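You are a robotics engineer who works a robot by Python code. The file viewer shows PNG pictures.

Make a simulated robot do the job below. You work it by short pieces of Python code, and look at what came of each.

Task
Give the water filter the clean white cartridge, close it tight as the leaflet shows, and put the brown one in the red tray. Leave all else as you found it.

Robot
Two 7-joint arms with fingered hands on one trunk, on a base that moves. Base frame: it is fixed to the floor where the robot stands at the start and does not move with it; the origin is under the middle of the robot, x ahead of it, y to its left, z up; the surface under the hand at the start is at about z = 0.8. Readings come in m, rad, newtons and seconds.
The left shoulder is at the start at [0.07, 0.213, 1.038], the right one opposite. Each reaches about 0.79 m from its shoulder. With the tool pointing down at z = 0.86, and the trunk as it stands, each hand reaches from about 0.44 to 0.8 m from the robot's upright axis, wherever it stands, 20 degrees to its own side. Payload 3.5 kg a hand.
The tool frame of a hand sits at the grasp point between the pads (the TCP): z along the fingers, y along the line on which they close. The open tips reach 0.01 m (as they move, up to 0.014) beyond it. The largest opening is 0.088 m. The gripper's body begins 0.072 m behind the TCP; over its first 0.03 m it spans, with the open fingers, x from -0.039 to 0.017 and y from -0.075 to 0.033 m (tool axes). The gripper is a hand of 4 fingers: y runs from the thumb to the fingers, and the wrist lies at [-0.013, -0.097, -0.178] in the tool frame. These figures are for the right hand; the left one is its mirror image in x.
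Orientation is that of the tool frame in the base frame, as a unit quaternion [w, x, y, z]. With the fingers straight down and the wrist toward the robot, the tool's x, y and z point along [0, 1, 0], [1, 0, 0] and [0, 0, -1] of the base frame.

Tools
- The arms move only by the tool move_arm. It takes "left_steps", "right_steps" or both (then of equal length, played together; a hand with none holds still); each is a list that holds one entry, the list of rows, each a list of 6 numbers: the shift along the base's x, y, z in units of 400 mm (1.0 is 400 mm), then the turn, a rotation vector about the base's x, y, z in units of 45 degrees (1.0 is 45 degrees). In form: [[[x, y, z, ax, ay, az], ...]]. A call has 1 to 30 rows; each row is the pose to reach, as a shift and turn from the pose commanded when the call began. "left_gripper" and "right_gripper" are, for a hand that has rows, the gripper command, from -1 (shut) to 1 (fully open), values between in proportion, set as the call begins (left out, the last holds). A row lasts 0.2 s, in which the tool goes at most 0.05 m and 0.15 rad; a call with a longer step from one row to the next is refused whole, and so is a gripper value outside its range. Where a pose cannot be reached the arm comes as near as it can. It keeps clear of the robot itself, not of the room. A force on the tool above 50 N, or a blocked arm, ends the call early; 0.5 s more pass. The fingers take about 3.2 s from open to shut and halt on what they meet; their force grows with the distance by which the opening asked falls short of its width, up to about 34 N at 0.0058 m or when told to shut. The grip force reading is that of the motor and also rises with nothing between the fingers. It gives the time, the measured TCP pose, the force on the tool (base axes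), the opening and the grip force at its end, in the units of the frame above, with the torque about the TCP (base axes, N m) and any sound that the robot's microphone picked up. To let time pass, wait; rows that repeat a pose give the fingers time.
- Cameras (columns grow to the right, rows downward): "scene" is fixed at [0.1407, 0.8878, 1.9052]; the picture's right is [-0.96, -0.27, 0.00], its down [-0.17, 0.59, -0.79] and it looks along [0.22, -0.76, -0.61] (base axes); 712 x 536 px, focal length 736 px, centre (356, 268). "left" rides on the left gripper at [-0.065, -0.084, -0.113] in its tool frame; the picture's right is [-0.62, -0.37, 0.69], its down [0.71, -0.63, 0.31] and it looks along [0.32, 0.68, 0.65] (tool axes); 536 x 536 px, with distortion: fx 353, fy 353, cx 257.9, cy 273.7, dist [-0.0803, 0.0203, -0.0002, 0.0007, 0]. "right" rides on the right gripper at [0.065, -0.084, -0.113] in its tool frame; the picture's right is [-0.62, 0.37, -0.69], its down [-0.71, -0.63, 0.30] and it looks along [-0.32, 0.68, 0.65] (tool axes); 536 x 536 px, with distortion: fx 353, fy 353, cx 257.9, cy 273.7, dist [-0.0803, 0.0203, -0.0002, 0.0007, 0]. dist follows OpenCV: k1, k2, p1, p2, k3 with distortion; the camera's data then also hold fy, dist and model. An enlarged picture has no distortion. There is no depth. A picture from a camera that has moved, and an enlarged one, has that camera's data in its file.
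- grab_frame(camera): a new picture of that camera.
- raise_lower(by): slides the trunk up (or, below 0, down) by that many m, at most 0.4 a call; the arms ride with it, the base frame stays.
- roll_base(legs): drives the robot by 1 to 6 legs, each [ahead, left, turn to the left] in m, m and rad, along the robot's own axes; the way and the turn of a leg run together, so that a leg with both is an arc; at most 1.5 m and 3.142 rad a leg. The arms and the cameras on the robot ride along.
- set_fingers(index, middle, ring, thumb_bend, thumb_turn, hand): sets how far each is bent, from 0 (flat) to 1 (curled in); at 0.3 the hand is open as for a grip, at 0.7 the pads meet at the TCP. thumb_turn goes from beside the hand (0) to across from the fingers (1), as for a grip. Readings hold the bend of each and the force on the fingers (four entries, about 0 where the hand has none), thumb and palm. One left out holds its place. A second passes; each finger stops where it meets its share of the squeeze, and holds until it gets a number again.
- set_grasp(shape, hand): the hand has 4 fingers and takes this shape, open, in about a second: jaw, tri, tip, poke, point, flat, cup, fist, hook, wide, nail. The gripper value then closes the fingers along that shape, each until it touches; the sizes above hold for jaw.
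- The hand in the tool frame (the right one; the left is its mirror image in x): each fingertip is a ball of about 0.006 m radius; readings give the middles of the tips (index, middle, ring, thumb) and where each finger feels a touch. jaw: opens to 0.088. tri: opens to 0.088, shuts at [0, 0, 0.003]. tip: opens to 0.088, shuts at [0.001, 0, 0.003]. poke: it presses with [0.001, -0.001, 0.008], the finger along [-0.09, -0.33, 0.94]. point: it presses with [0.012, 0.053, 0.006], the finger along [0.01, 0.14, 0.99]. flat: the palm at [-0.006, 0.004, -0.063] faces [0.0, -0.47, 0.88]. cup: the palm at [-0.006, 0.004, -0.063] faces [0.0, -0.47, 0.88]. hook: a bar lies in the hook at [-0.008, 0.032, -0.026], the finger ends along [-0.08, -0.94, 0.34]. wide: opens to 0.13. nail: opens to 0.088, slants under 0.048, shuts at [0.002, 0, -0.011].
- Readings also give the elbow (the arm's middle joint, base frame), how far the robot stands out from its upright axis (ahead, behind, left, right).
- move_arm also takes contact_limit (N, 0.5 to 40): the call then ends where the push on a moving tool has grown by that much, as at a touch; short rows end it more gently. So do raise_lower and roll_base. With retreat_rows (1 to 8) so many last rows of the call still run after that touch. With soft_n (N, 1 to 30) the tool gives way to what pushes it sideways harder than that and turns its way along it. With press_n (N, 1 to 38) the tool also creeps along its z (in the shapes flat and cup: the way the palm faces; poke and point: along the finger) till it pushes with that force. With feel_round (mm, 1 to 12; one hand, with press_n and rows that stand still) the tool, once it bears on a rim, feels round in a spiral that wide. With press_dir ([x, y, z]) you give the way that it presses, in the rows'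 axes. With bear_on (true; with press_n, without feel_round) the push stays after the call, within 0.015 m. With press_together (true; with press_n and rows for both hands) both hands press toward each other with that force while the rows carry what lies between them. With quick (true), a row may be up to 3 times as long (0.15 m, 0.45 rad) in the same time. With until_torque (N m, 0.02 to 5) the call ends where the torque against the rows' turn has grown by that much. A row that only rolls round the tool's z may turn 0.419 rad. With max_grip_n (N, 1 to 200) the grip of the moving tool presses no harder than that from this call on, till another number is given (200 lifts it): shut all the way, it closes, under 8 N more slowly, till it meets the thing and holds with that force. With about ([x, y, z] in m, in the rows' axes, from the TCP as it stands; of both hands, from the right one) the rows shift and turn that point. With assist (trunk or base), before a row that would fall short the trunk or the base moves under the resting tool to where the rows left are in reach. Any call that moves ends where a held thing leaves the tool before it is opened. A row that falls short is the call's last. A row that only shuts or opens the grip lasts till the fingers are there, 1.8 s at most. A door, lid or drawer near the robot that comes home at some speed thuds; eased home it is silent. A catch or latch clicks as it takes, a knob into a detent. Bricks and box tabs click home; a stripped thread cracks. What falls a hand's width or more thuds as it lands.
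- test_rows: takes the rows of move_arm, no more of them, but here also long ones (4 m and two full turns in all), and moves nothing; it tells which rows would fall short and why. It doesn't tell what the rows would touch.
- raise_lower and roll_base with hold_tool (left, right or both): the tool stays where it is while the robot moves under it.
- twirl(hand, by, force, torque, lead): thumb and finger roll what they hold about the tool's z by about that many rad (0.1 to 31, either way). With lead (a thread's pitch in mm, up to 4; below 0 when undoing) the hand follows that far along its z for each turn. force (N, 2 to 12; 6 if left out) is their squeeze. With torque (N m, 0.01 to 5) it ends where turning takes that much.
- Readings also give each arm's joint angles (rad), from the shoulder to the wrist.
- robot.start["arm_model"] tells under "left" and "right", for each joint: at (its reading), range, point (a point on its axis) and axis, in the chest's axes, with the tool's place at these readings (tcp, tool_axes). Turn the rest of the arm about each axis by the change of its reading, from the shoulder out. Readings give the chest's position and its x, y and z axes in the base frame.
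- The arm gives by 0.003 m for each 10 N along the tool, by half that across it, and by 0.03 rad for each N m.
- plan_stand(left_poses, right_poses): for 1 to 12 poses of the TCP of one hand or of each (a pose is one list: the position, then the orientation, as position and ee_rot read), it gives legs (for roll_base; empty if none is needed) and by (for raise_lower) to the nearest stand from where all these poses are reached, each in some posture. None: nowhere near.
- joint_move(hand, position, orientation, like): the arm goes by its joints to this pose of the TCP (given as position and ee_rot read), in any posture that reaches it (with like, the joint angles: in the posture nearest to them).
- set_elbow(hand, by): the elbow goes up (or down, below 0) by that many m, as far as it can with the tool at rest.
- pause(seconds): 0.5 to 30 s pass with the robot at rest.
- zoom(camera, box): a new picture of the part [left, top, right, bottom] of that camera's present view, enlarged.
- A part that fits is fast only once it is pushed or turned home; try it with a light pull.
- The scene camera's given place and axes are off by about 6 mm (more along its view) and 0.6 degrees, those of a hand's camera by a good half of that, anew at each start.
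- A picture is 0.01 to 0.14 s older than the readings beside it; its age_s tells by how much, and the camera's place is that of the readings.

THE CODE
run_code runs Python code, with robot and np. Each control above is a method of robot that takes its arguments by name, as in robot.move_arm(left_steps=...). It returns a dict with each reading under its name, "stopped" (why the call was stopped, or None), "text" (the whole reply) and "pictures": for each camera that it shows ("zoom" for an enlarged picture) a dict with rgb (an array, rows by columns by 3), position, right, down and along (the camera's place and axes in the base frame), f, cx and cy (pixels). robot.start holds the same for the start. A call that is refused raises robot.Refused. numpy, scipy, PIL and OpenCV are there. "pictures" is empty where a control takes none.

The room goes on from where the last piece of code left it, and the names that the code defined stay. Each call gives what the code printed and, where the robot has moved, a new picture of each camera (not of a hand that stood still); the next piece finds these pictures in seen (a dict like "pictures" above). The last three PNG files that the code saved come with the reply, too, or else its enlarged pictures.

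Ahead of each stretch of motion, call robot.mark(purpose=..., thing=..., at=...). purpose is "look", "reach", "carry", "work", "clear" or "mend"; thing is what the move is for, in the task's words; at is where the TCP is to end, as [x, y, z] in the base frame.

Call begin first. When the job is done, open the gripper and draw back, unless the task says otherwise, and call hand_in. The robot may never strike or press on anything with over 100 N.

Request:
begin()

```text
The code runs in /workdir/runs/start0.
time: 0.0
left_position: [0.4928, -0.0105, 1.0167]
left_ee_rot: [-0.001, 0.707, 0.707, 0.0]
left_wrist_force: [0.8, -0.4, 0.2]
left_wrist_torque: [0.01, 0.03, 0.01]
left_opening: 0.0878
left_gripper_force: 0.1
left_shape: jaw
left_bend: [0.3, 0.3, 0.3, 0.3, 0.97]
left_finger forces: [0.0, 0.1, 0.0, 0.0, 0.0, 0.0]
left_fingertips: [[-0.0055, 0.0488, 0.0018], [0.0081, 0.0497, 0.0026], [0.0233, 0.0503, 0.0005], [-0.0003, -0.0497, 0.0011]]
left_joint angles: [2.754, -0.061, 0.838, 1.73, 0.744, -0.422, 0.195]
left_elbow: [0.1964, 0.1722, 1.3042]
right_position: [0.3244, -0.459, 1.0677]
right_ee_rot: [-0.001, 0.706, 0.708, 0.0]
right_wrist_force: [-0.4, 0.1, 1.3]
right_wrist_torque: [0.01, 0.0, 0.04]
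right_opening: 0.0876
right_gripper_force: 0.1
right_shape: jaw
right_bend: [0.3, 0.3, 0.3, 0.3, 0.97]
right_finger forces: [0.1, 0.0, 0.0, 0.1, 0.0, 0.0]
right_fingertips: [[0.0047, 0.0487, 0.002], [-0.0088, 0.0499, 0.003], [-0.0228, 0.0496, -0.0002], [0.0002, -0.0505, 0.001]]
right_joint angles: [2.962, -0.01, -1.375, 1.937, -1.098, -0.625, -0.436]
right_elbow: [0.1266, -0.2387, 1.3298]
trunk travel left (down, up): [-0.602, 0.238]
robot x, y, heading: [0.0043, 0.0004, 0.003]
stands out: [0.557, 0.265, 0.274, 0.519]
chest position: [0.0029, -0.0014, 1.0385]
chest axes: [[1.0, 0.0, -0.002], [0.0, 1.0, 0.0013], [0.002, -0.0013, 1.0]]
at 0 s; pictures: scene, right, left
```

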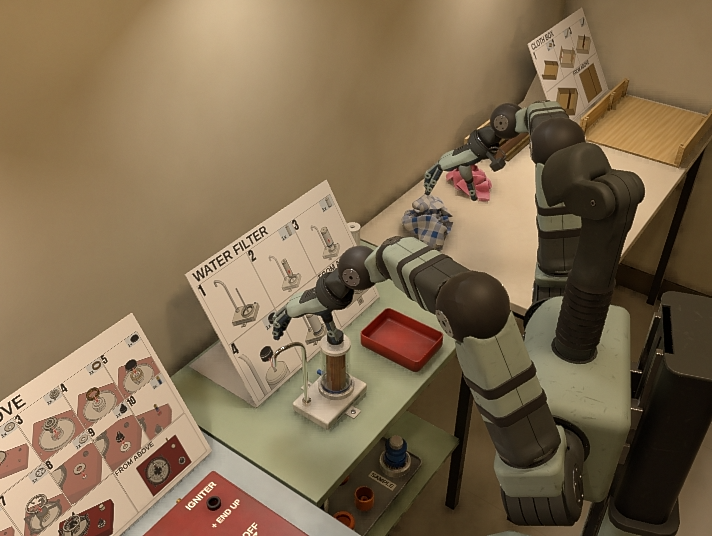

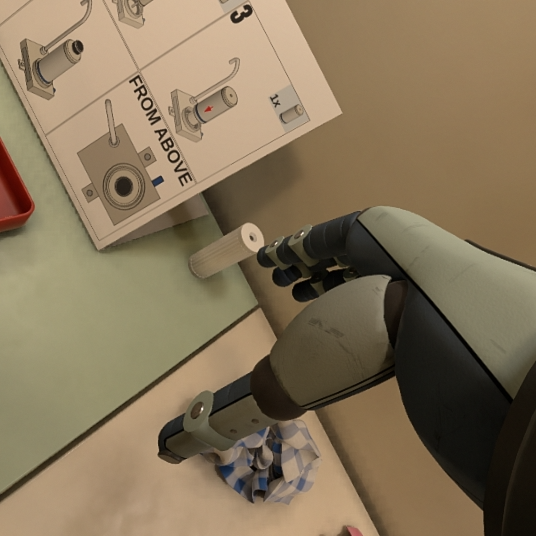

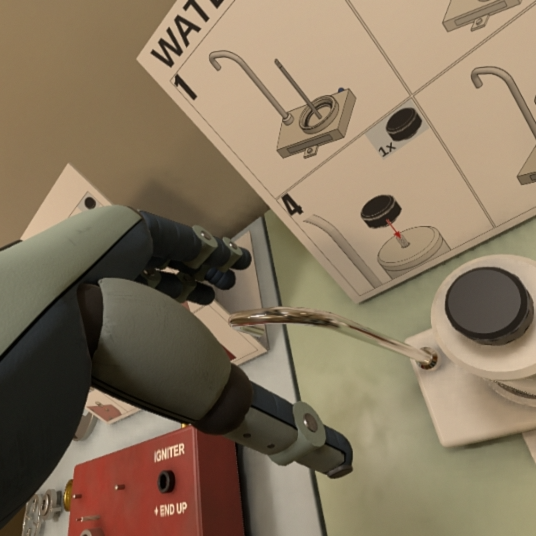

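```python
from PIL import Image
def z(cam,box,name):
    r=robot.zoom(camera=cam,box=box)
    p=r['pictures']['zoom']
    Image.fromarray(p['rgb']).save(name)
    return p
p1=z('scene',[180,170,400,420],'a.png')
p2=z('scene',[270,310,390,440],'b.png')
p3=z('right',[0,0,340,300],'c.png')
print(robot.start.keys())
print({k:v for k,v in p1.items() if k!='rgb'}, p1['rgb'].shape)
print(robot.start['arm_model'])
for c in robot.start['pictures']:
    print(c,{k:v for k,v in robot.start['pictures'][c].items() if k!='rgb'})
```

```text
dict_keys(['stopped', 'text', 'time', 'left_position', 'left_ee_rot', 'left_wrist_force', 'left_wrist_torque', 'left_opening', 'left_gripper_force', 'left_shape', 'left_bend', 'left_finger forces', 'left_fingertips', 'left_joint angles', 'left_elbow', 'right_position', 'right_ee_rot', 'right_wrist_force', 'right_wrist_torque', 'right_opening', 'right_gripper_force', 'right_shape', 'right_bend', 'right_finger forces', 'right_fingertips', 'right_joint angles', 'right_elbow', 'trunk travel left (down, up)', 'robot x, y, heading', 'stands out', 'chest position', 'chest axes', 'pictures', 'arm_model'])
{'position': array([0.1407, 0.8878, 1.9052]), 'right': array([-0.9621, -0.2726,  0.    ]), 'down': array([-0.1675,  0.5913, -0.7889]), 'along': array([ 0.2151, -0.759 , -0.6145]), 'f': 1578.7, 'cx': 497.5, 'cy': 210.1, 'age_s': 0.075} (536, 712, 3)
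{'left': {'at': [2.75448, -0.06091, 0.83776, 1.72962, 0.74368, -0.42167, 0.196], 'range': [[-1.15192, 2.96706], [-0.40143, 2.56563], [-2.56563, 2.56563], [0.03491, 2.51327], [-1.46608, 1.46608], [-2.00713, 2.00713], [-3.00197, 3.00197]], 'point': [[0.0679, 0.1468, 0.0001], [0.0679, 0.2143, 0.0], [0.1011, 0.209, 0.0819], [0.196, 0.1752, 0.2646], [0.3283, 0.0098, 0.1932], [0.3913, 0.004, 0.1582], [0.4245, 0.0039, 0.1144]], 'axis': [[0.0, -1.0, 0.0013], [-0.9267, 0.0005, 0.3757], [-0.375, 0.0596, -0.9251], [0.704, 0.6675, -0.2424], [0.4657, -0.1762, 0.8672], [-0.1551, -0.9811, -0.1161], [-0.6043, 0.0013, 0.7968]], 'slides': [False, False, False, False, False, False, False], 'tcp': [0.4887, -0.0089, -0.0193], 'tool_axes': [[-0.0001, 1.0, -0.0017], [1.0, 0.0001, 0.0031], [0.0031, -0.0017, -1.0]]}, 'right': {'at': [2.96252, -0.01082, -1.37619, 1.93801, -1.09799, -0.62396, -0.43581], 'range': [[-1.15192, 2.96706], [-0.40143, 2.56563], [-2.56563, 2.56563], [0.03491, 2.51327], [-1.46608, 1.46608], [-2.00713, 2.00713], [-3.00197, 3.00197]], 'point': [[0.0679, -0.144, 0.0005], [0.0679, -0.2115, 0.0006], [0.0835, -0.2104, 0.0877], [0.1254, -0.2363, 0.2904], [0.1579, -0.4501, 0.2338], [0.2239, -0.4679, 0.2102], [0.2571, -0.468, 0.1664]], 'axis': [[0.0, -1.0, 0.0013], [0.9844, -0.0002, -0.1761], [0.1761, 0.0121, 0.9843], [0.9654, 0.1932, -0.1751], [-0.2334, 0.341, -0.9106], [-0.3362, -0.907, -0.2534], [0.6041, -0.0012, -0.7969]], 'slides': [False, False, False, False, False, False, False], 'tcp': [0.3213, -0.4556, 0.0326], 'tool_axes': [[-0.0002, 1.0, -0.0017], [1.0, 0.0002, 0.0028], [0.0028, -0.0017, -1.0]]}}
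scene {'position': array([0.1407, 0.8878, 1.9052]), 'right': array([-0.9621, -0.2726,  0.    ]), 'down': array([-0.1675,  0.5913, -0.7889]), 'along': array([ 0.2151, -0.759 , -0.6145]), 'f': 736.3, 'cx': 356.0, 'cy': 268.0, 'age_s': 0.075}
right {'position': array([ 0.2424, -0.3949,  1.1813]), 'right': array([ 0.3685, -0.6219,  0.6909]), 'down': array([-0.6301, -0.7137, -0.3063]), 'along': array([ 0.6835, -0.3224, -0.6548]), 'f': 353.0, 'cx': 257.9, 'cy': 273.7, 'fy': 353.0, 'dist': array([-0.0803,  0.0203, -0.0002,  0.0007,  0.    ]), 'model': 'radial', 'age_s': 0.096}
left {'position': array([ 0.4087, -0.0777,  1.128 ]), 'right': array([-0.3691, -0.6199, -0.6924]), 'down': array([-0.6305,  0.7144, -0.3035]), 'along': array([ 0.6828,  0.3246, -0.6545]), 'f': 353.0, 'cx': 257.9, 'cy': 273.7, 'fy': 353.0, 'dist': array([-0.0803,  0.0203, -0.0002,  0.0007,  0.    ]), 'model': 'radial', 'age_s': 0.069}
at 0 s; pictures: a.png, b.png, c.png
```

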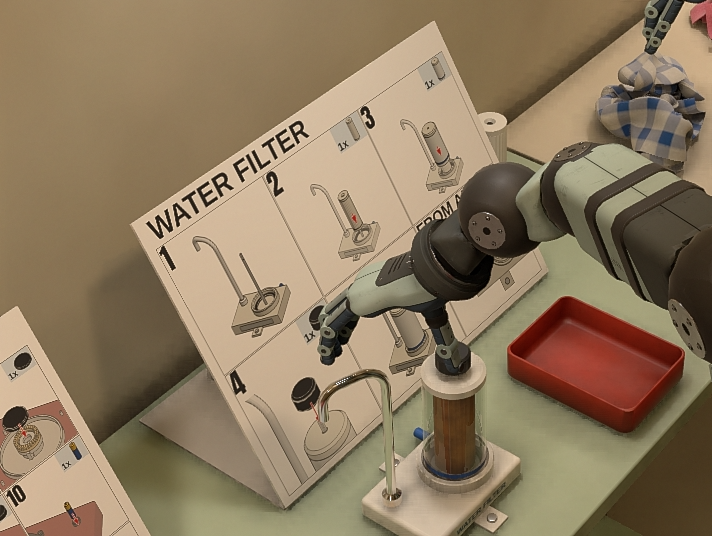

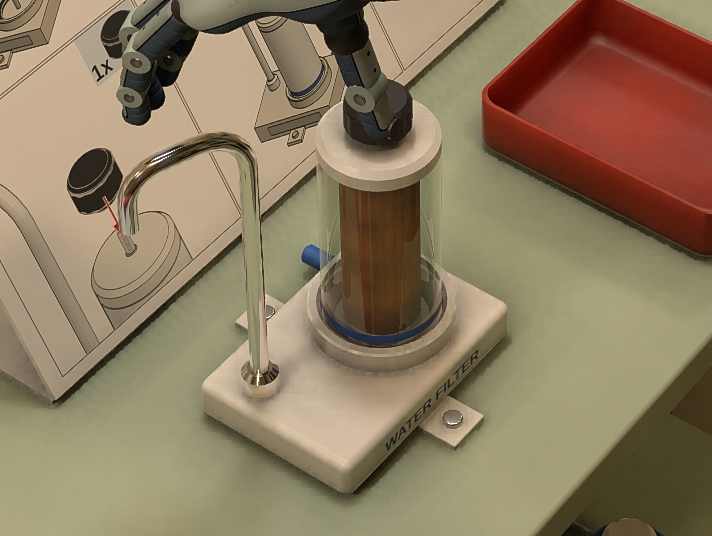

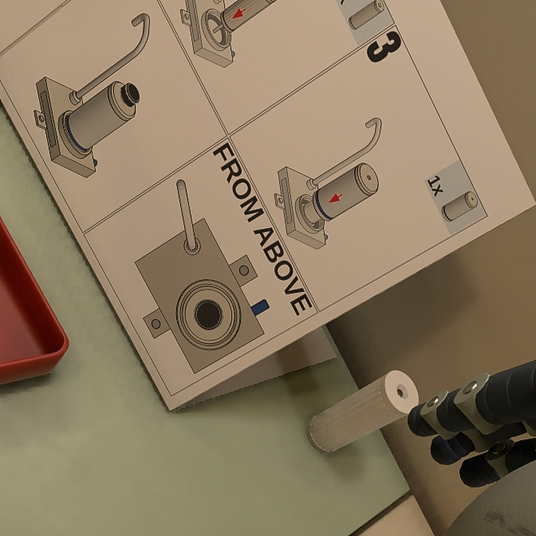

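```python
p1=z('scene',[235,185,355,305],'a.png')
p2=z('left',[160,0,480,320],'b.png')
p3=z('left',[336,236,536,476],'c.png')
```

```text
at 0 s; pictures: a.png, b.png, c.png
```

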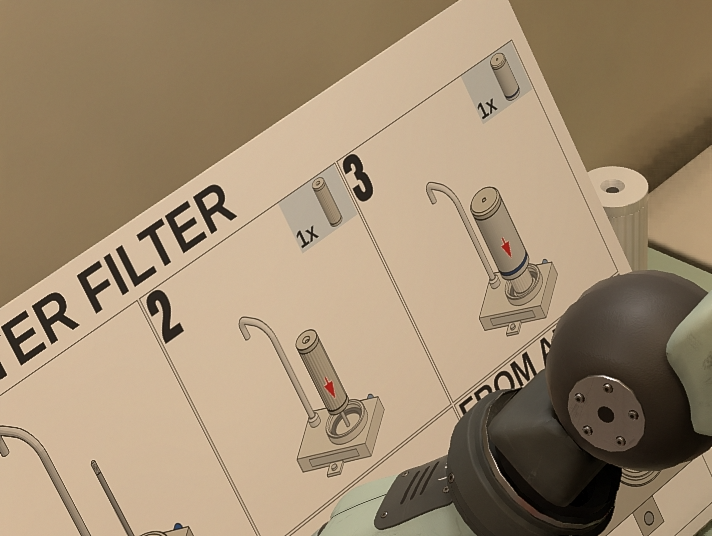

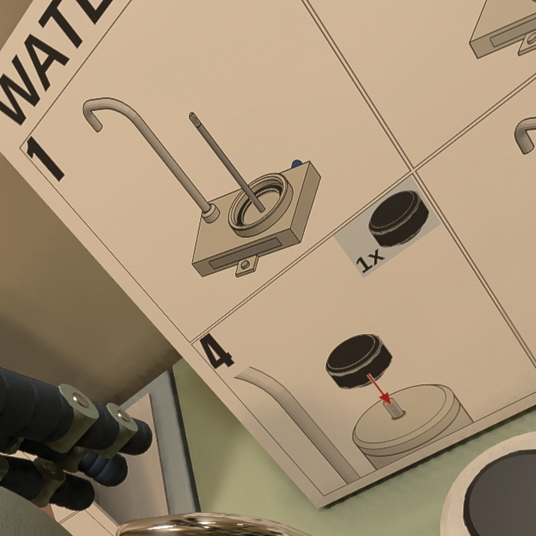

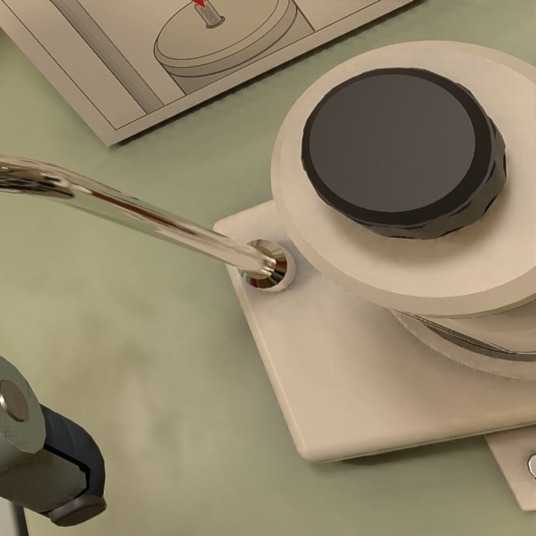

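```python
p1=z('right',[0,0,130,130],'a.png')
p2=z('right',[170,190,290,310],'b.png')
p3=z('scene',[310,410,470,536],'c.png')
```

```text
at 0 s; pictures: a.png, b.png, c.png
```

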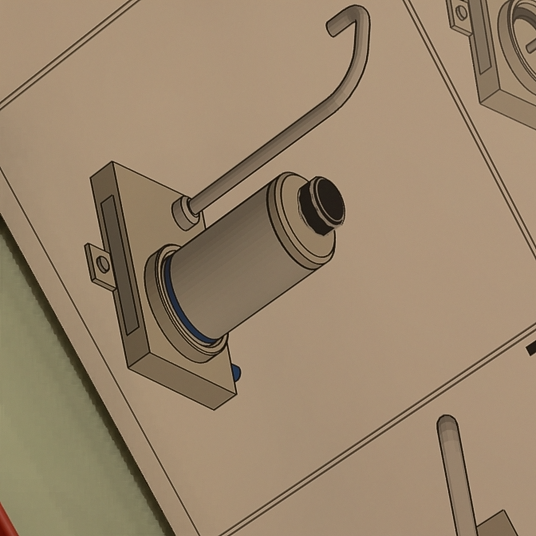

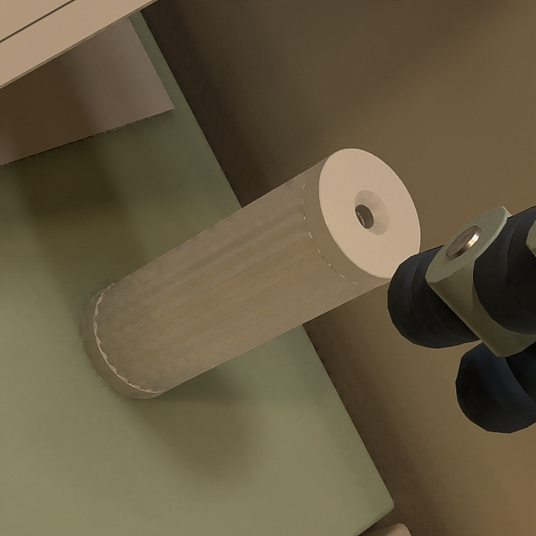

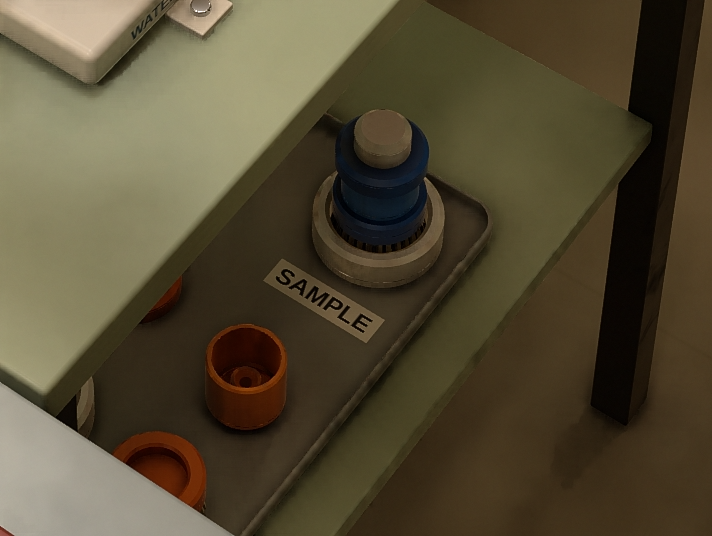

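```python
import cv2
from scipy.spatial.transform import Rotation as Rot
def ray(p,u,v):
    if 'dist' in p and p.get('dist') is not None:
        K=np.array([[p['f'],0,p['cx']],[0,p.get('fy',p['f']),p['cy']],[0,0,1.]])
        x,y=cv2.undistortPoints(np.array([[[u,v]]],float),K,np.array(p['dist'],float))[0,0]
    else:
        x,y=(u-p['cx'])/p['f'],(v-p['cy'])/p['f']
    d=np.array(p['along'])+x*np.array(p['right'])+y*np.array(p['down'])
    return np.array(p['position']),d/np.linalg.norm(d)
def onz(p,u,v,zz):
    o,d=ray(p,u,v); return o+d*(zz-o[2])/d[2]
def tri(*rs):
    A=np.zeros((3,3));b=np.zeros(3)
    for o,d in rs:
        M=np.eye(3)-np.outer(d,d);A+=M;b+=M@o
    x=np.linalg.solve(A,b)
    return x,[float(np.linalg.norm(np.cross(x-o,d))) for o,d in rs]
def proj(p,X):
    X=np.atleast_2d(X)-p['position']
    x=X@p['right']/(X@p['along']);y=X@p['down']/(X@p['along'])
    if 'dist' in p and p.get('dist') is not None:
        k1,k2,p1,p2,k3=p['dist'];r2=x*x+y*y;s=1+k1*r2+k2*r2*r2
        x,y=x*s+2*p1*x*y+p2*(r2+2*x*x),y*s+p1*(r2+2*y*y)+2*p2*x*y
    return np.stack([p['cx']+p['f']*x,p['cy']+p['f']*y],-1)
np.set_printoptions(precision=4,suppress=True)
S0=robot.start['pictures']
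sF=z('scene',[295,320,375,420],'a.png')
lF=z('left',[416,240,536,360],'b.png')
sC=z('scene',[330,205,380,255],'c.png')
```

```text
at 0 s; pictures: a.png, b.png, c.png
```

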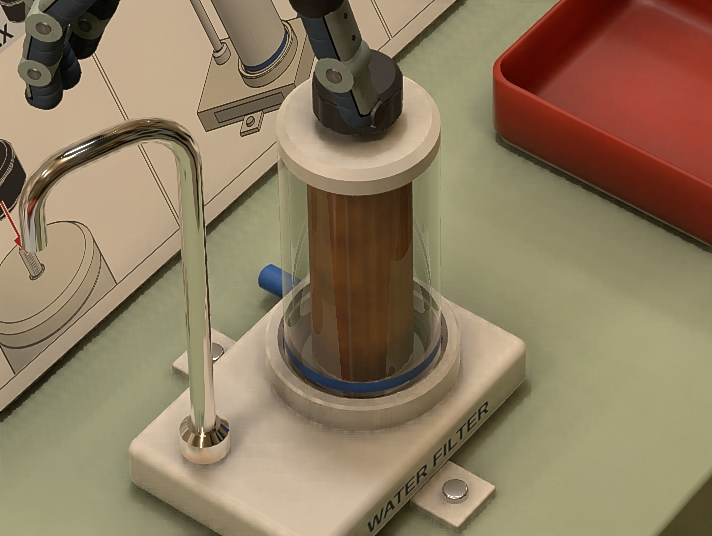

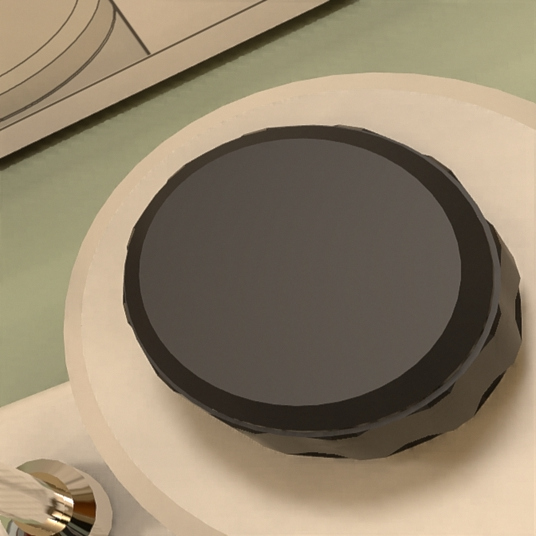

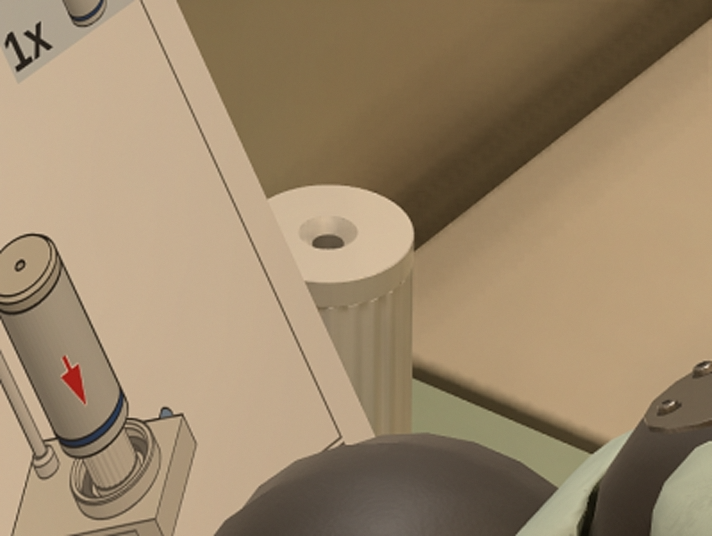

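```python
rC=z('right',[170,190,290,310],'b.png')
lG=z('left',[336,236,536,476],'c.png')
print('cart top',tri(ray(sC,328,232),ray(rC,371,213)))
print('cap top',tri(ray(sF,358,78),ray(lF,300,272)))
print('spout base',tri(ray(sF,204,427),ray(lG,264,262)))
# base corner (near-left)
sG=z('scene',[270,310,390,440],'a.png')
print('corner',tri(ray(sG,347,473),ray(lG,305,455)))
print('corner2',tri(ray(sG,205,385),ray(lG,215,225)))
print('leaflet corner',tri(ray(sG,54,403),ray(lG,110,146)))
print('bolt',tri(ray(sG,453,417),ray(lG,548,463)))
print('spout tip',tri(ray(sG,127,232),ray(S0['left'],232,320)))
for zz in (0.8,):
    print('cart bottom',onz(rC,130,345,zz))
    print('tray',[onz(S0['scene'],u,v,zz+0.03) for u,v in [(361,333),(388,307),(443,334),(417,363)]])
    print('table',[onz(S0['scene'],u,v,zz) for u,v in [(320,503),(455,350),(172,375)]],onz(S0['right'],260,305,zz),onz(S0['right'],0,495,zz),onz(S0['right'],98,250,zz))
```

```text
cart top (array([ 0.5427, -0.4905,  0.9181]), [0.0062575197745623765, 0.006257519774562505])
cap top (array([ 0.4615, -0.0819,  0.9543]), [0.0058659042277409345, 0.005865904227740944])
spout base (array([ 0.5033, -0.0227,  0.8233]), [0.0048809046845945695, 0.004880904684594507])
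corner (array([0.4486, 0.0147, 0.8083]), [0.00458237956641716, 0.004582379566417176])
corner2 (array([ 0.5293, -0.0156,  0.8133]), [0.00569813948601375, 0.005698139486013858])
leaflet corner (array([0.5996, 0.0017, 0.7988]), [0.005474080302652373, 0.005474080302652492])
bolt (array([ 0.4137, -0.0431,  0.7929]), [0.00391488764014172, 0.003914887640141747])
spout tip (array([0.5432, 0.0336, 0.971 ]), [0.013869379170964324, 0.013869379170964353])
cart bottom [ 0.5579 -0.4967  0.8   ]
tray [array([ 0.4452, -0.2259,  0.83  ]), array([ 0.4101, -0.3238,  0.83  ]), array([ 0.2763, -0.2706,  0.83  ]), array([ 0.3115, -0.1709,  0.83  ])]
table [array([0.4069, 0.1772, 0.8   ]), array([ 0.2463, -0.2606,  0.8   ]), array([ 0.7943, -0.0292,  0.8   ])] [ 0.5967 -0.614   0.8   ] [ 0.2352 -0.4806  0.8   ] [ 0.4653 -0.3897  0.8   ]
at 0 s; pictures: b.png, c.png, a.png
```

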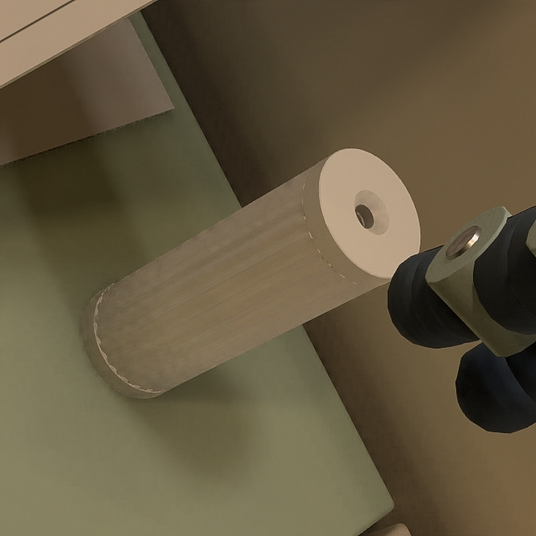

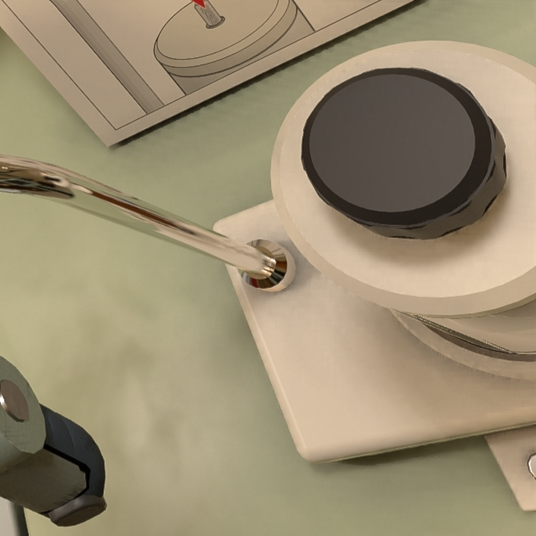

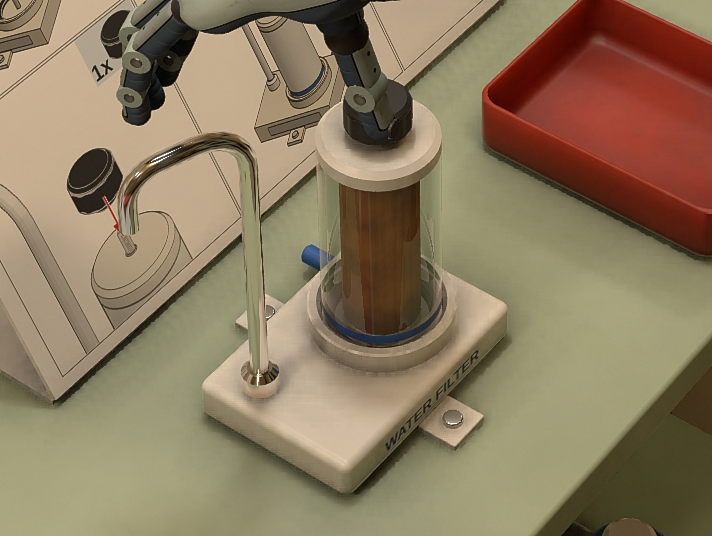

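```python
def circ(p,pts,zz):
    P=np.array([onz(p,u,v,zz)[:2] for u,v in pts])
    A=np.c_[2*P,np.ones(len(P))];b=(P**2).sum(1)
    s=np.linalg.lstsq(A,b,rcond=None)[0];r=np.sqrt(s[2]+s[0]**2+s[1]**2)
    return s[:2],2*r,np.std(np.linalg.norm(P-s[:2],axis=1))
print('cap flat',circ(lF,[(140,270),(300,139),(461,270),(300,406),(190,172),(420,360)],0.954))
print('cap outer',circ(lF,[(123,290),(300,125),(497,280),(300,436),(180,165),(450,385)],0.952))
print('lid top',circ(lF,[(81,320),(390,86),(130,192),(140,460),(230,525)],0.938))
print('lid outer',circ(lG,[(271,180),(430,40),(310,88),(330,275),(450,318),(530,300)],0.936))
print('lid outer s',circ(sF,[(276,126),(441,130),(360,181),(300,165),(420,165),(300,87)],0.936))
print('cart top',circ(rC,[(319,195),(350,148),(421,230),(385,279),(400,177),(340,250)],0.918))
print('cart top s',circ(sC,[(414,235),(328,184),(330,282),(385,270),(385,195),(270,198)],0.918))
def R_of(q): return Rot.from_quat([q[1],q[2],q[3],q[0]]).as_matrix()
st=robot.start
for h in ('left','right'):
    R=R_of(st[h+'_ee_rot']);T=np.array(st[h+'_position'])+np.array(st[h+'_fingertips'])@R.T
    print(h,T,proj(S0['scene'],T),proj(S0[h],T))
def overlay(p,Xs,name,r=3):
    im=np.ascontiguousarray(p['rgb']).copy()
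    for u,v in proj(p,np.array(Xs)):
        if abs(u)<5000 and abs(v)<5000: cv2.circle(im,(int(round(u*8)),int(round(v*8))),r*8,(0,255,0),1,cv2.LINE_AA,3)
    Image.fromarray(im).save(name)
def tips(st,h):
    R=R_of(st[h+'_ee_rot']);return np.array(st[h+'_position'])+np.array(st[h+'_fingertips'])@R.T
a=z('scene',[260,290,360,365],'a.png');overlay(a,tips(st,'left'),'a.png',22)
b=z('scene',[405,145,505,220],'b.png');overlay(b,tips(st,'right'),'b.png',19)
c=z('left',[150,220,430,500],'c.png');overlay(c,tips(st,'left'),'c.png',20)
```

```text
cap flat (array([ 0.4688, -0.0816]), np.float64(0.029354277221253357), np.float64(0.00012978010455872428))
cap outer (array([ 0.4686, -0.0815]), np.float64(0.03440067948556258), np.float64(0.0001271277977140497))
lid top (array([ 0.4673, -0.0818]), np.float64(0.054255180071258916), np.float64(0.00016215526070541725))
lid outer (array([ 0.4657, -0.0818]), np.float64(0.061504173952122966), np.float64(0.00034163049569366455))
lid outer s (array([ 0.4538, -0.0761]), np.float64(0.05824105092385044), np.float64(0.0004280935872755624))
cart top (array([ 0.5517, -0.4949]), np.float64(0.03764525186637719), np.float64(0.00017881270888347772))
cart top s (array([ 0.5373, -0.4814]), np.float64(0.03761132619542851), np.float64(0.00012167304529650854))
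left [[ 0.5416 -0.016   1.0148]
 [ 0.5425 -0.0024  1.014 ]
 [ 0.5431  0.0128  1.0162]
 [ 0.4431 -0.0108  1.0157]] [[278.2441 324.2835]
 [275.1006 329.4817]
 [271.6269 334.1783]
 [329.831  336.1591]] [[240.8367 263.4625]
 [226.1116 281.156 ]
 [206.6743 298.8108]
 [326.6274 448.7362]]
right [[ 0.3731 -0.4542  1.0656]
 [ 0.3743 -0.4677  1.0646]
 [ 0.3741 -0.4817  1.0678]
 [ 0.2739 -0.4589  1.0668]] [[422.1006 188.9562]
 [422.7878 186.1016]
 [424.2942 181.6087]
 [468.3564 194.0886]] [[267.6741 264.8391]
 [282.4923 282.1337]
 [301.9999 298.856 ]
 [176.5996 452.7579]]
at 0 s; pictures: a.png, b.png, c.png
```

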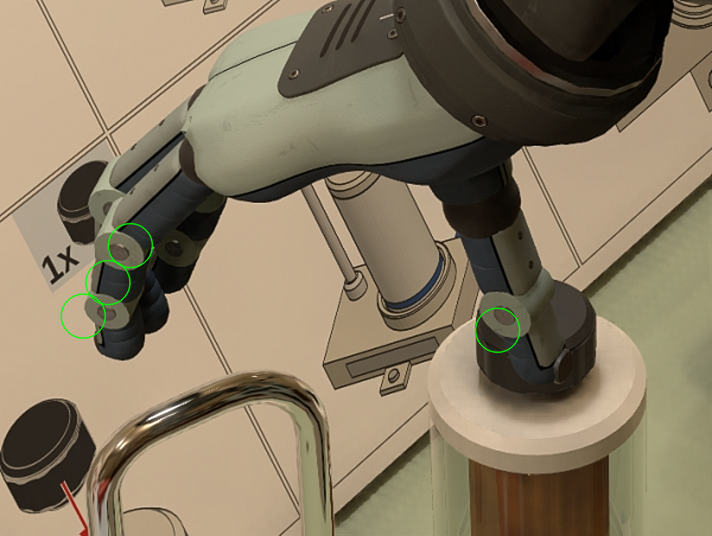

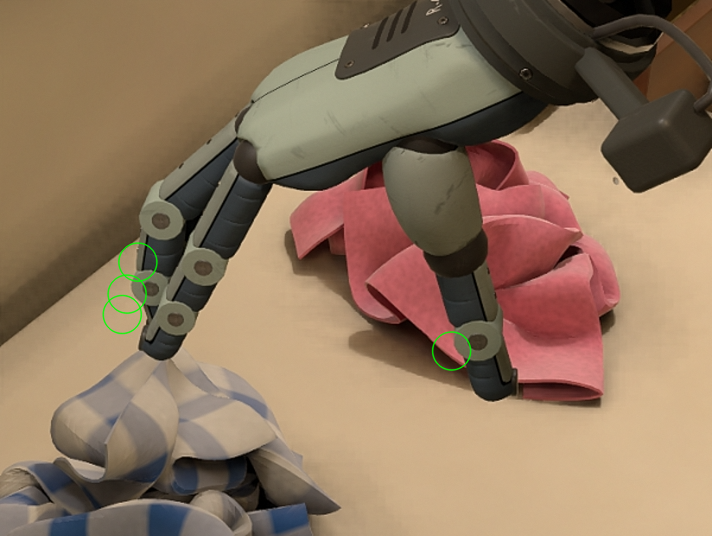

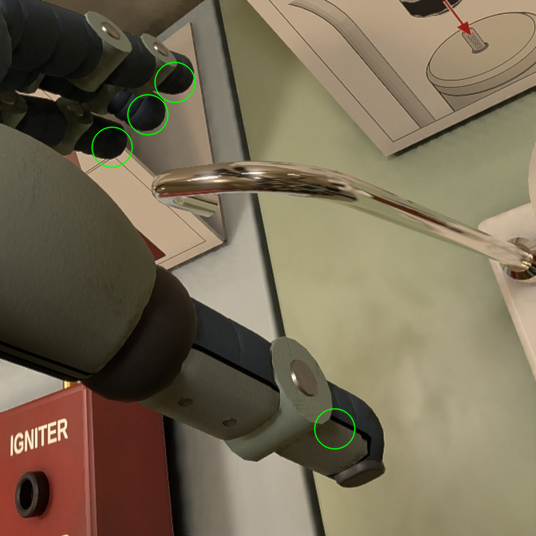

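```python
from scipy.optimize import least_squares
CAL={'scene':np.zeros(6),'left':np.zeros(6),'right':np.zeros(6)}
def cor(p,cam,c=None):
    c=CAL[cam] if c is None else c
    M=np.array([p['right'],p['down'],p['along']]).T
    q=dict(p);M2=M@Rot.from_rotvec(c[3:]).as_matrix()
    q['position']=np.array(p['position'])+M@c[:3];q['right'],q['down'],q['along']=M2.T
    return q
TL,TR=tips(st,'left'),tips(st,'right')
d=z('right',[140,220,420,500],'d.png');overlay(d,TR,'d.png',20)
known=[('scene',a,(121,339),TL[2],.002),('scene',a,(538,358),TL[3],.003),('scene',b,(161,339),TR[0],.002),('scene',b,(491,377),TR[3],.003),
 ('left',c,(173,74),TL[0],.0015),('left',c,(146,110),TL[1],.0015),('left',c,(108,140),TL[2],.0015),
 ('right',rC,(437,298),TR[0],.0015),('right',rC,(503,385),TR[1],.0015)]
feats={'cart':[('scene',sC,(328,232)),('right',rC,(371,213))],
'spb':[('scene',sF,(204,427)),('left',lG,(264,262))],
'c1':[('scene',sG,(347,473)),('left',lG,(305,455))],
'c2':[('scene',sG,(205,385)),('left',lG,(215,225))],
'lc':[('scene',sG,(54,403)),('left',lG,(110,146))],
'ltl':[('scene',S0['scene'],(185,273.5)),('left',S0['left'],(136.5,59))],
'ltr':[('scene',S0['scene'],(326.5,180)),('right',S0['right'],(342,112.5))],
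}
def bundle(verbose=True):
    names=list(feats)
    X0=[tri(*[ray(cor(p,cm),*uv) for cm,p,uv in feats[n]])[0] for n in names]
    cams=['scene','left','right']
    def res(x):
        C={cm:x[6*i:6*i+6] for i,cm in enumerate(cams)};r=[]
        for cm in cams:
            s=1 if cm=='scene' else .55
            r+=list(C[cm][:3]/(np.array([.004,.004,.006])*s))+list(C[cm][3:]/(0.007*s))
        for cm,p,uv,X,sg in known:
            q=cor(p,cm,C[cm]);dd=np.linalg.norm(X-q['position'])
            r+=list((proj(q,X)[0]-uv)/p['f']*dd/sg)
        for i,n in enumerate(names):
            X=x[18+3*i:21+3*i]
            for cm,p,uv in feats[n]:
                q=cor(p,cm,C[cm]);dd=np.linalg.norm(X-q['position'])
                r+=list((proj(q,X)[0]-uv)/p['f']*dd/(0.001 if cm=='scene' else 0.0007))
        return np.array(r)
    s=least_squares(res,np.r_[np.concatenate([CAL[c] for c in cams]),np.ravel(X0)],x_scale=0.01)
    for i,cm in enumerate(cams): CAL[cm]=s.x[6*i:6*i+6]
    out={n:s.x[18+3*i:21+3*i] for i,n in enumerate(names)}
    if verbose: print(CAL,'rms',np.sqrt(np.mean(s.fun**2)),'max',np.abs(s.fun).max());print(out)
    return out
P=bundle()
for zz in (0.93,0.936,0.942,0.948):
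    print(zz,circ(cor(lG,'left'),[(271,180),(430,40),(310,88),(330,275),(450,318),(530,300)],zz),circ(cor(sF,'scene'),[(276,126),(441,130),(360,181),(300,165),(420,165),(300,87)],zz))
print('cap top',tri(ray(cor(sF,'scene'),358,78),ray(cor(lF,'left'),300,272)))
```

```text
{'scene': array([-0.0017, -0.0011,  0.0002,  0.0036, -0.0058, -0.0046]), 'left': array([ 0.0004,  0.0014,  0.0017,  0.0001, -0.0006, -0.0003]), 'right': array([-0.0001,  0.0028,  0.0004, -0.0016, -0.    ,  0.    ])} rms 0.3339433616729444 max 1.2807739643451173
{'cart': array([ 0.5554, -0.4992,  0.9117]), 'spb': array([ 0.5068, -0.0223,  0.8282]), 'c1': array([0.4524, 0.0145, 0.8145]), 'c2': array([ 0.5332, -0.0153,  0.8174]), 'lc': array([0.6041, 0.002 , 0.8008]), 'ltl': array([ 0.7442, -0.05  ,  1.0669]), 'ltr': array([ 0.5985, -0.4448,  1.0643])}
0.93 (array([ 0.4672, -0.0805]), np.float64(0.06288034189989329), np.float64(0.0003502393463318055)) (array([ 0.4672, -0.0879]), np.float64(0.05893334163099527), np.float64(0.0004175369370546561))
0.936 (array([ 0.4654, -0.0804]), np.float64(0.060957788262888425), np.float64(0.00033953084970525445)) (array([ 0.4652, -0.0819]), np.float64(0.05857104014786076), np.float64(0.00041497006663163567))
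0.942 (array([ 0.4636, -0.0803]), np.float64(0.05903523462589773), np.float64(0.00032882235307871984)) (array([ 0.4632, -0.0759]), np.float64(0.05820873866470634), np.float64(0.00041240319620858924))
0.948 (array([ 0.4619, -0.0801]), np.float64(0.057112680988906324), np.float64(0.0003181138564522185)) (array([ 0.4612, -0.0699]), np.float64(0.057846437181562085), np.float64(0.00040983632578559355))
cap top (array([ 0.4652, -0.0805,  0.9596]), [0.00029814890940907206, 0.0002981489094090725])
at 0 s; pictures: d.png
```

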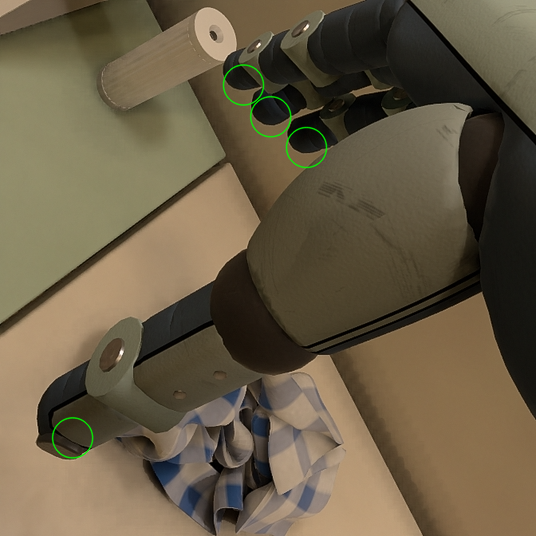

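```python
sFc=cor(sF,'scene');cc=cor(c,'left')
print('tip',tri(ray(sFc,35,248),ray(cc,214,211)))
print('bend1',tri(ray(sFc,175,134),ray(cc,300,180)))
print('bend2',tri(ray(sFc,40,178),ray(cc,165,184)))
up=np.array([0,0,1.])
print('vert',tri(ray(sFc,190,160),(P['spb'],up)))
t=z('left',[375,215,435,275],'a.png')
t=z('left',[255,45,345,135],'b.png')
def Rz(deg): return Rot.from_euler('z',deg,degrees=True).as_matrix()
R0=np.array([[0,1,0],[1,0,0],[0,0,-1.]]).T
def q_of(R):
    q=Rot.from_matrix(R).as_quat();return [q[3],q[0],q[1],q[2]]
CMD={h:[np.array(st[h+'_position']),R_of(st[h+'_ee_rot'])] for h in('left','right')}
def row(h,p,R):
    return list((np.array(p)-CMD[h][0])/0.4)+list(Rot.from_matrix(R@CMD[h][1].T).as_rotvec()/(np.pi/4))
def test(h,poses):
    r=robot.test_rows(**{h+'_steps':[[row(h,p,Rz(y)@R0) for p,y in poses]]});print(r['text'])
AX=np.array([0.465,-0.0805])
test('left',[([*AX,1.0],-25),([*AX,0.95],-25),([*AX,1.02],-25),([0.42,0.15,1.03],0)])
test('right',[([*AX,1.03],0),([*AX,0.925],0),([*AX,1.08],0),([0.37,-0.40,1.06],-20),([0.37,-0.40,0.905],-20),([0.37,-0.25,0.95],0),([0.37,-0.25,0.9],0),([0.555,-0.499,0.96],-25),([0.555,-0.499,0.895],-25),([*AX,1.08],0)])
for y in (-90,-60,30,60):
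    test('left',[([*AX,0.95],-25),([*AX,0.95],y)])
```

```text
tip (array([0.5441, 0.0274, 0.9573]), [0.0003656735308699283, 0.0003656735308698762])
bend1 (array([ 0.51  , -0.0168,  0.9796]), [0.000808325807501496, 0.0008083258075014041])
bend2 (array([0.5431, 0.022 , 0.986 ]), [0.0005120253181449991, 0.0005120253181450411])
vert (array([ 0.5068, -0.0223,  0.9624]), [3.814535146767778e-05, 3.81453514677665e-05])
every row is in reach
left fingertips at the last pose, as now bent (base frame): [[0.468, 0.145, 1.029], [0.469, 0.159, 1.028], [0.469, 0.173, 1.031], [0.369, 0.15, 1.03]]
right hand would fall short: row 1, 2, 3, 4, 6, 7, 10 (row 1: the arm would meet the robot's body; short by 0.292 m and 0.0 rad; the last pose is in reach with the trunk moved by -0.1 m; with assist the robot looks for a place from which the rows are in reach)
right fingertips at the last pose, as now bent (base frame): [[0.514, -0.074, 1.079], [0.515, -0.088, 1.078], [0.515, -0.102, 1.082], [0.415, -0.079, 1.08]]
every row is in reach
left fingertips at the last pose, as now bent (base frame): [[0.459, -0.13, 0.949], [0.473, -0.131, 0.948], [0.487, -0.131, 0.951], [0.464, -0.031, 0.95]]
every row is in reach
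left fingertips at the last pose, as now bent (base frame): [[0.484, -0.125, 0.949], [0.497, -0.119, 0.948], [0.509, -0.112, 0.951], [0.439, -0.037, 0.95]]
left hand would fall short: row 2 (row 2: the arm would meet the robot's body; short by 0.0 m and 0.209 rad; no clear posture reaches the last pose from here; it does with the base -0.071 m ahead and -0.071 to the left; it does with the tool turned by [-0.227, -0.14, 0.0] rad about the base axes; with assist the robot looks for a place from which the rows are in reach)
left fingertips at the last pose, as now bent (base frame): [[0.509, -0.06, 0.949], [0.503, -0.048, 0.948], [0.496, -0.036, 0.951], [0.421, -0.106, 0.95]]
left hand would fall short: row 2 (row 2: the arm would meet the robot's body; short by 0.0 m and 0.733 rad; no clear posture reaches the last pose from here; it does with the base 0.0 m ahead and -0.1 to the left and the trunk moved by 0.15; it does with the tool turned by [-0.506, -0.14, 0.0] rad about the base axes; with assist the robot looks for a place from which the rows are in reach)
left fingertips at the last pose, as now bent (base frame): [[0.493, -0.041, 0.949], [0.481, -0.033, 0.948], [0.469, -0.026, 0.951], [0.439, -0.124, 0.95]]
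at 0 s; pictures: scene, a.png, b.png
```

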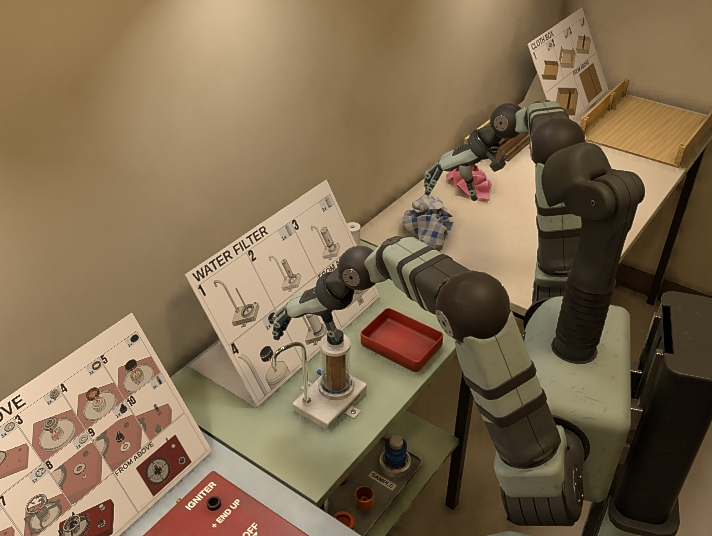

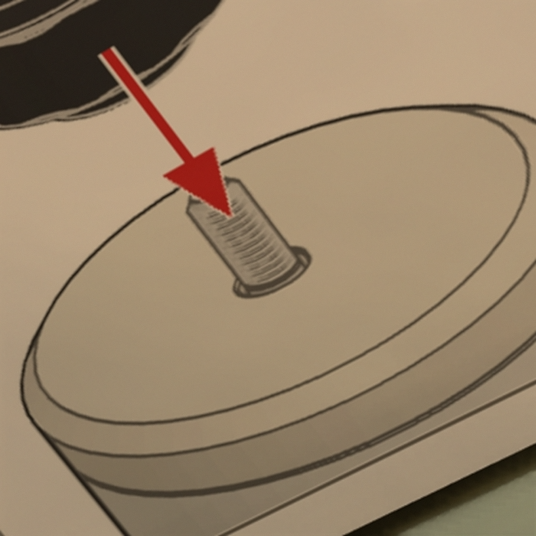

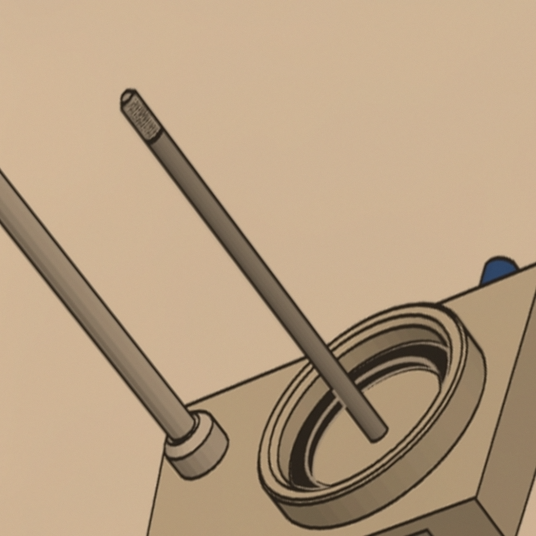

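```python
from scipy.spatial.transform import Slerp
from scipy.interpolate import PchipInterpolator
LAST=dict(st)
def yaw_of(R):
    return np.degrees(np.arctan2(R[1,1],R[0,1]))
def show(r,hs=('left','right')):
    LAST.update(r)
    print('t',r['time'],'stopped',r['stopped'])
    for h in hs:
        R=R_of(r[h+'_ee_rot'])
        print(' ',h,r[h+'_position'],'yaw %.1f'%yaw_of(R),'z',R[:,2],'F',r[h+'_wrist_force'],'T',r[h+'_wrist_torque'],'open',r[h+'_opening'],'grip',r[h+'_gripper_force'],'ff',r[h+'_finger forces'])
    for l in r['text'].splitlines():
        if not l.startswith(('left_','right_','time','trunk','robot x','stands','chest')): print('  >',l)
def sync(h,r=None):
    r=r or LAST
    CMD[h]=[np.array(r[h+'_position']),R_of(r[h+'_ee_rot'])]
def path(h,wps,step=0.04,astep=0.13,n=None):
    Ps=[CMD[h][0]]+[np.array(w[0],float) for w in wps]
    Rs=[CMD[h][1]]+[(Rz(w[1])@R0 if np.isscalar(w[1]) else w[1]) for w in wps]
    L=[max(np.linalg.norm(Ps[i+1]-Ps[i])/step,Rot.from_matrix(Rs[i+1]@Rs[i].T).magnitude()/astep,1e-3) for i in range(len(wps))]
    s=np.r_[0,np.cumsum(L)]
    fp=PchipInterpolator(s,np.array(Ps));fr=Slerp(s,Rot.from_matrix(Rs))
    N=n or int(np.ceil(s[-1]))+1
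    while True:
        w=np.ones(N)
        if N>=3: w[0]=.5;w[-1]=.5
        ss=np.minimum(np.r_[0,np.cumsum(w)]/w.sum()*s[-1],s[-1])
        pp=fp(ss);rr=fr(ss)
        if np.linalg.norm(np.diff(pp,axis=0),axis=1).max()<0.049 and (rr[1:]*rr[:-1].inv()).magnitude().max()<0.148: break
        N+=1
    return [(p,R) for p,R in zip(pp[1:],rr[1:].as_matrix())]
def gval(w,full=0.088): return float(np.clip(2*w/full-1,-1,1))
def go(h,wps,grip=None,step=0.04,astep=0.13,hold=0,**kw):
    pr=path(h,wps,step,astep);pr+=[pr[-1]]*hold
    a={h+'_steps':[[row(h,p,R) for p,R in pr]]}
    if grip is not None: a[h+'_gripper']=grip
    r=robot.move_arm(**a,**kw);show(r,(h,))
    if r['stopped'] or 'press_n' in kw or 'soft_n' in kw: sync(h,r)
    else: CMD[h]=[pr[-1][0],pr[-1][1]]
    return r
def still(h,n=1,grip=None,**kw):
    a={h+'_steps':[[[0]*6]*n]}
    if grip is not None: a[h+'_gripper']=grip
    r=robot.move_arm(**a,**kw);show(r,(h,))
    if r['stopped'] or 'press_n' in kw or 'soft_n' in kw: sync(h,r)
    return r
robot.mark(purpose='reach',thing='black cap of the water filter',at=[0.465,-0.0805,0.954])
r=robot.set_grasp(shape='tip',hand='left');show(r,('left',))
r=go('left',[([0.472,-0.066,1.016],-35),([*AX,0.99],-60)],grip=gval(0.058))
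print(r['text'])
lH=z('left',[170,280,370,480],'a.png')
sH=z('scene',[295,300,375,380],'b.png')
```

```text
t 0.9 stopped None
  left [0.4926, -0.0108, 1.0171] yaw 0.0 z [-0.0014  0.0014 -1.    ] F [1.1, 0.0, -0.5] T [0.0, 0.02, 0.02] open 0.0879 grip 0.0 ff [0.1, 0.0, 0.0, 0.0, 0.1, 0.0]
t 4.0 stopped None
  left [0.4638, -0.0795, 0.9899] yaw -59.6 z [ 0.0014  0.0025 -1.    ] F [0.2, 1.0, 1.0] T [0.01, -0.02, -0.02] open 0.0549 grip 0.0 ff [0.1, 0.0, 0.0, 0.1, 0.1, 0.1]
  > left joints allow a turn about the tool's z of: [1.396, -1.047]
time: 4.0
left_position: [0.4638, -0.0795, 0.9899]
left_ee_rot: [-0.001, 0.965, 0.262, 0.001]
left_wrist_force: [0.2, 1.0, 1.0]
left_wrist_torque: [0.01, -0.02, -0.02]
left_opening: 0.0549
left_gripper_force: 0.0
left_shape: tip
left_bend: [0.43, 0.93, 0.95, 0.45, 0.99]
left_finger forces: [0.1, 0.0, 0.0, 0.1, 0.1, 0.1]
left_fingertips: [[-0.001, 0.0351, 0.0028], [0.0072, -0.0033, -0.0396], [0.021, -0.0059, -0.0464], [0.0001, -0.0367, 0.0019]]
left_joint angles: [2.583, 0.087, 0.826, 1.723, 0.202, -0.443, -0.614]
left_elbow: [0.2452, 0.2152, 1.2777]
right_position: [0.3242, -0.4588, 1.0678]
right_ee_rot: [-0.001, 0.706, 0.708, 0.0]
right_wrist_force: [0.6, 0.0, -0.9]
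right_wrist_torque: [-0.02, 0.03, -0.02]
right_opening: 0.0878
right_gripper_force: 0.1
right_shape: jaw
right_bend: [0.3, 0.3, 0.3, 0.3, 0.97]
right_finger forces: [0.0, 0.1, 0.0, 0.0, 0.1, 0.1]
right_fingertips: [[0.0047, 0.0487, 0.002], [-0.0088, 0.0499, 0.003], [-0.0228, 0.0496, -0.0002], [0.0002, -0.0505, 0.001]]
right_joint angles: [2.964, -0.01, -1.377, 1.937, -1.098, -0.627, -0.435]
right_elbow: [0.1252, -0.2359, 1.3281]
left joints allow a turn about the tool's z of: [1.396, -1.047]
trunk travel left (down, up): [-0.602, 0.238]
robot x, y, heading: [0.0043, 0.0004, 0.003]
stands out: [0.51, 0.265, 0.281, 0.519]
chest position: [0.0031, -0.0012, 1.0385]
chest axes: [[1.0, 0.0, -0.0022], [0.0, 1.0, 0.0012], [0.0022, -0.0012, 1.0]]
at 4 s; pictures: scene, left, a.png, b.png
```

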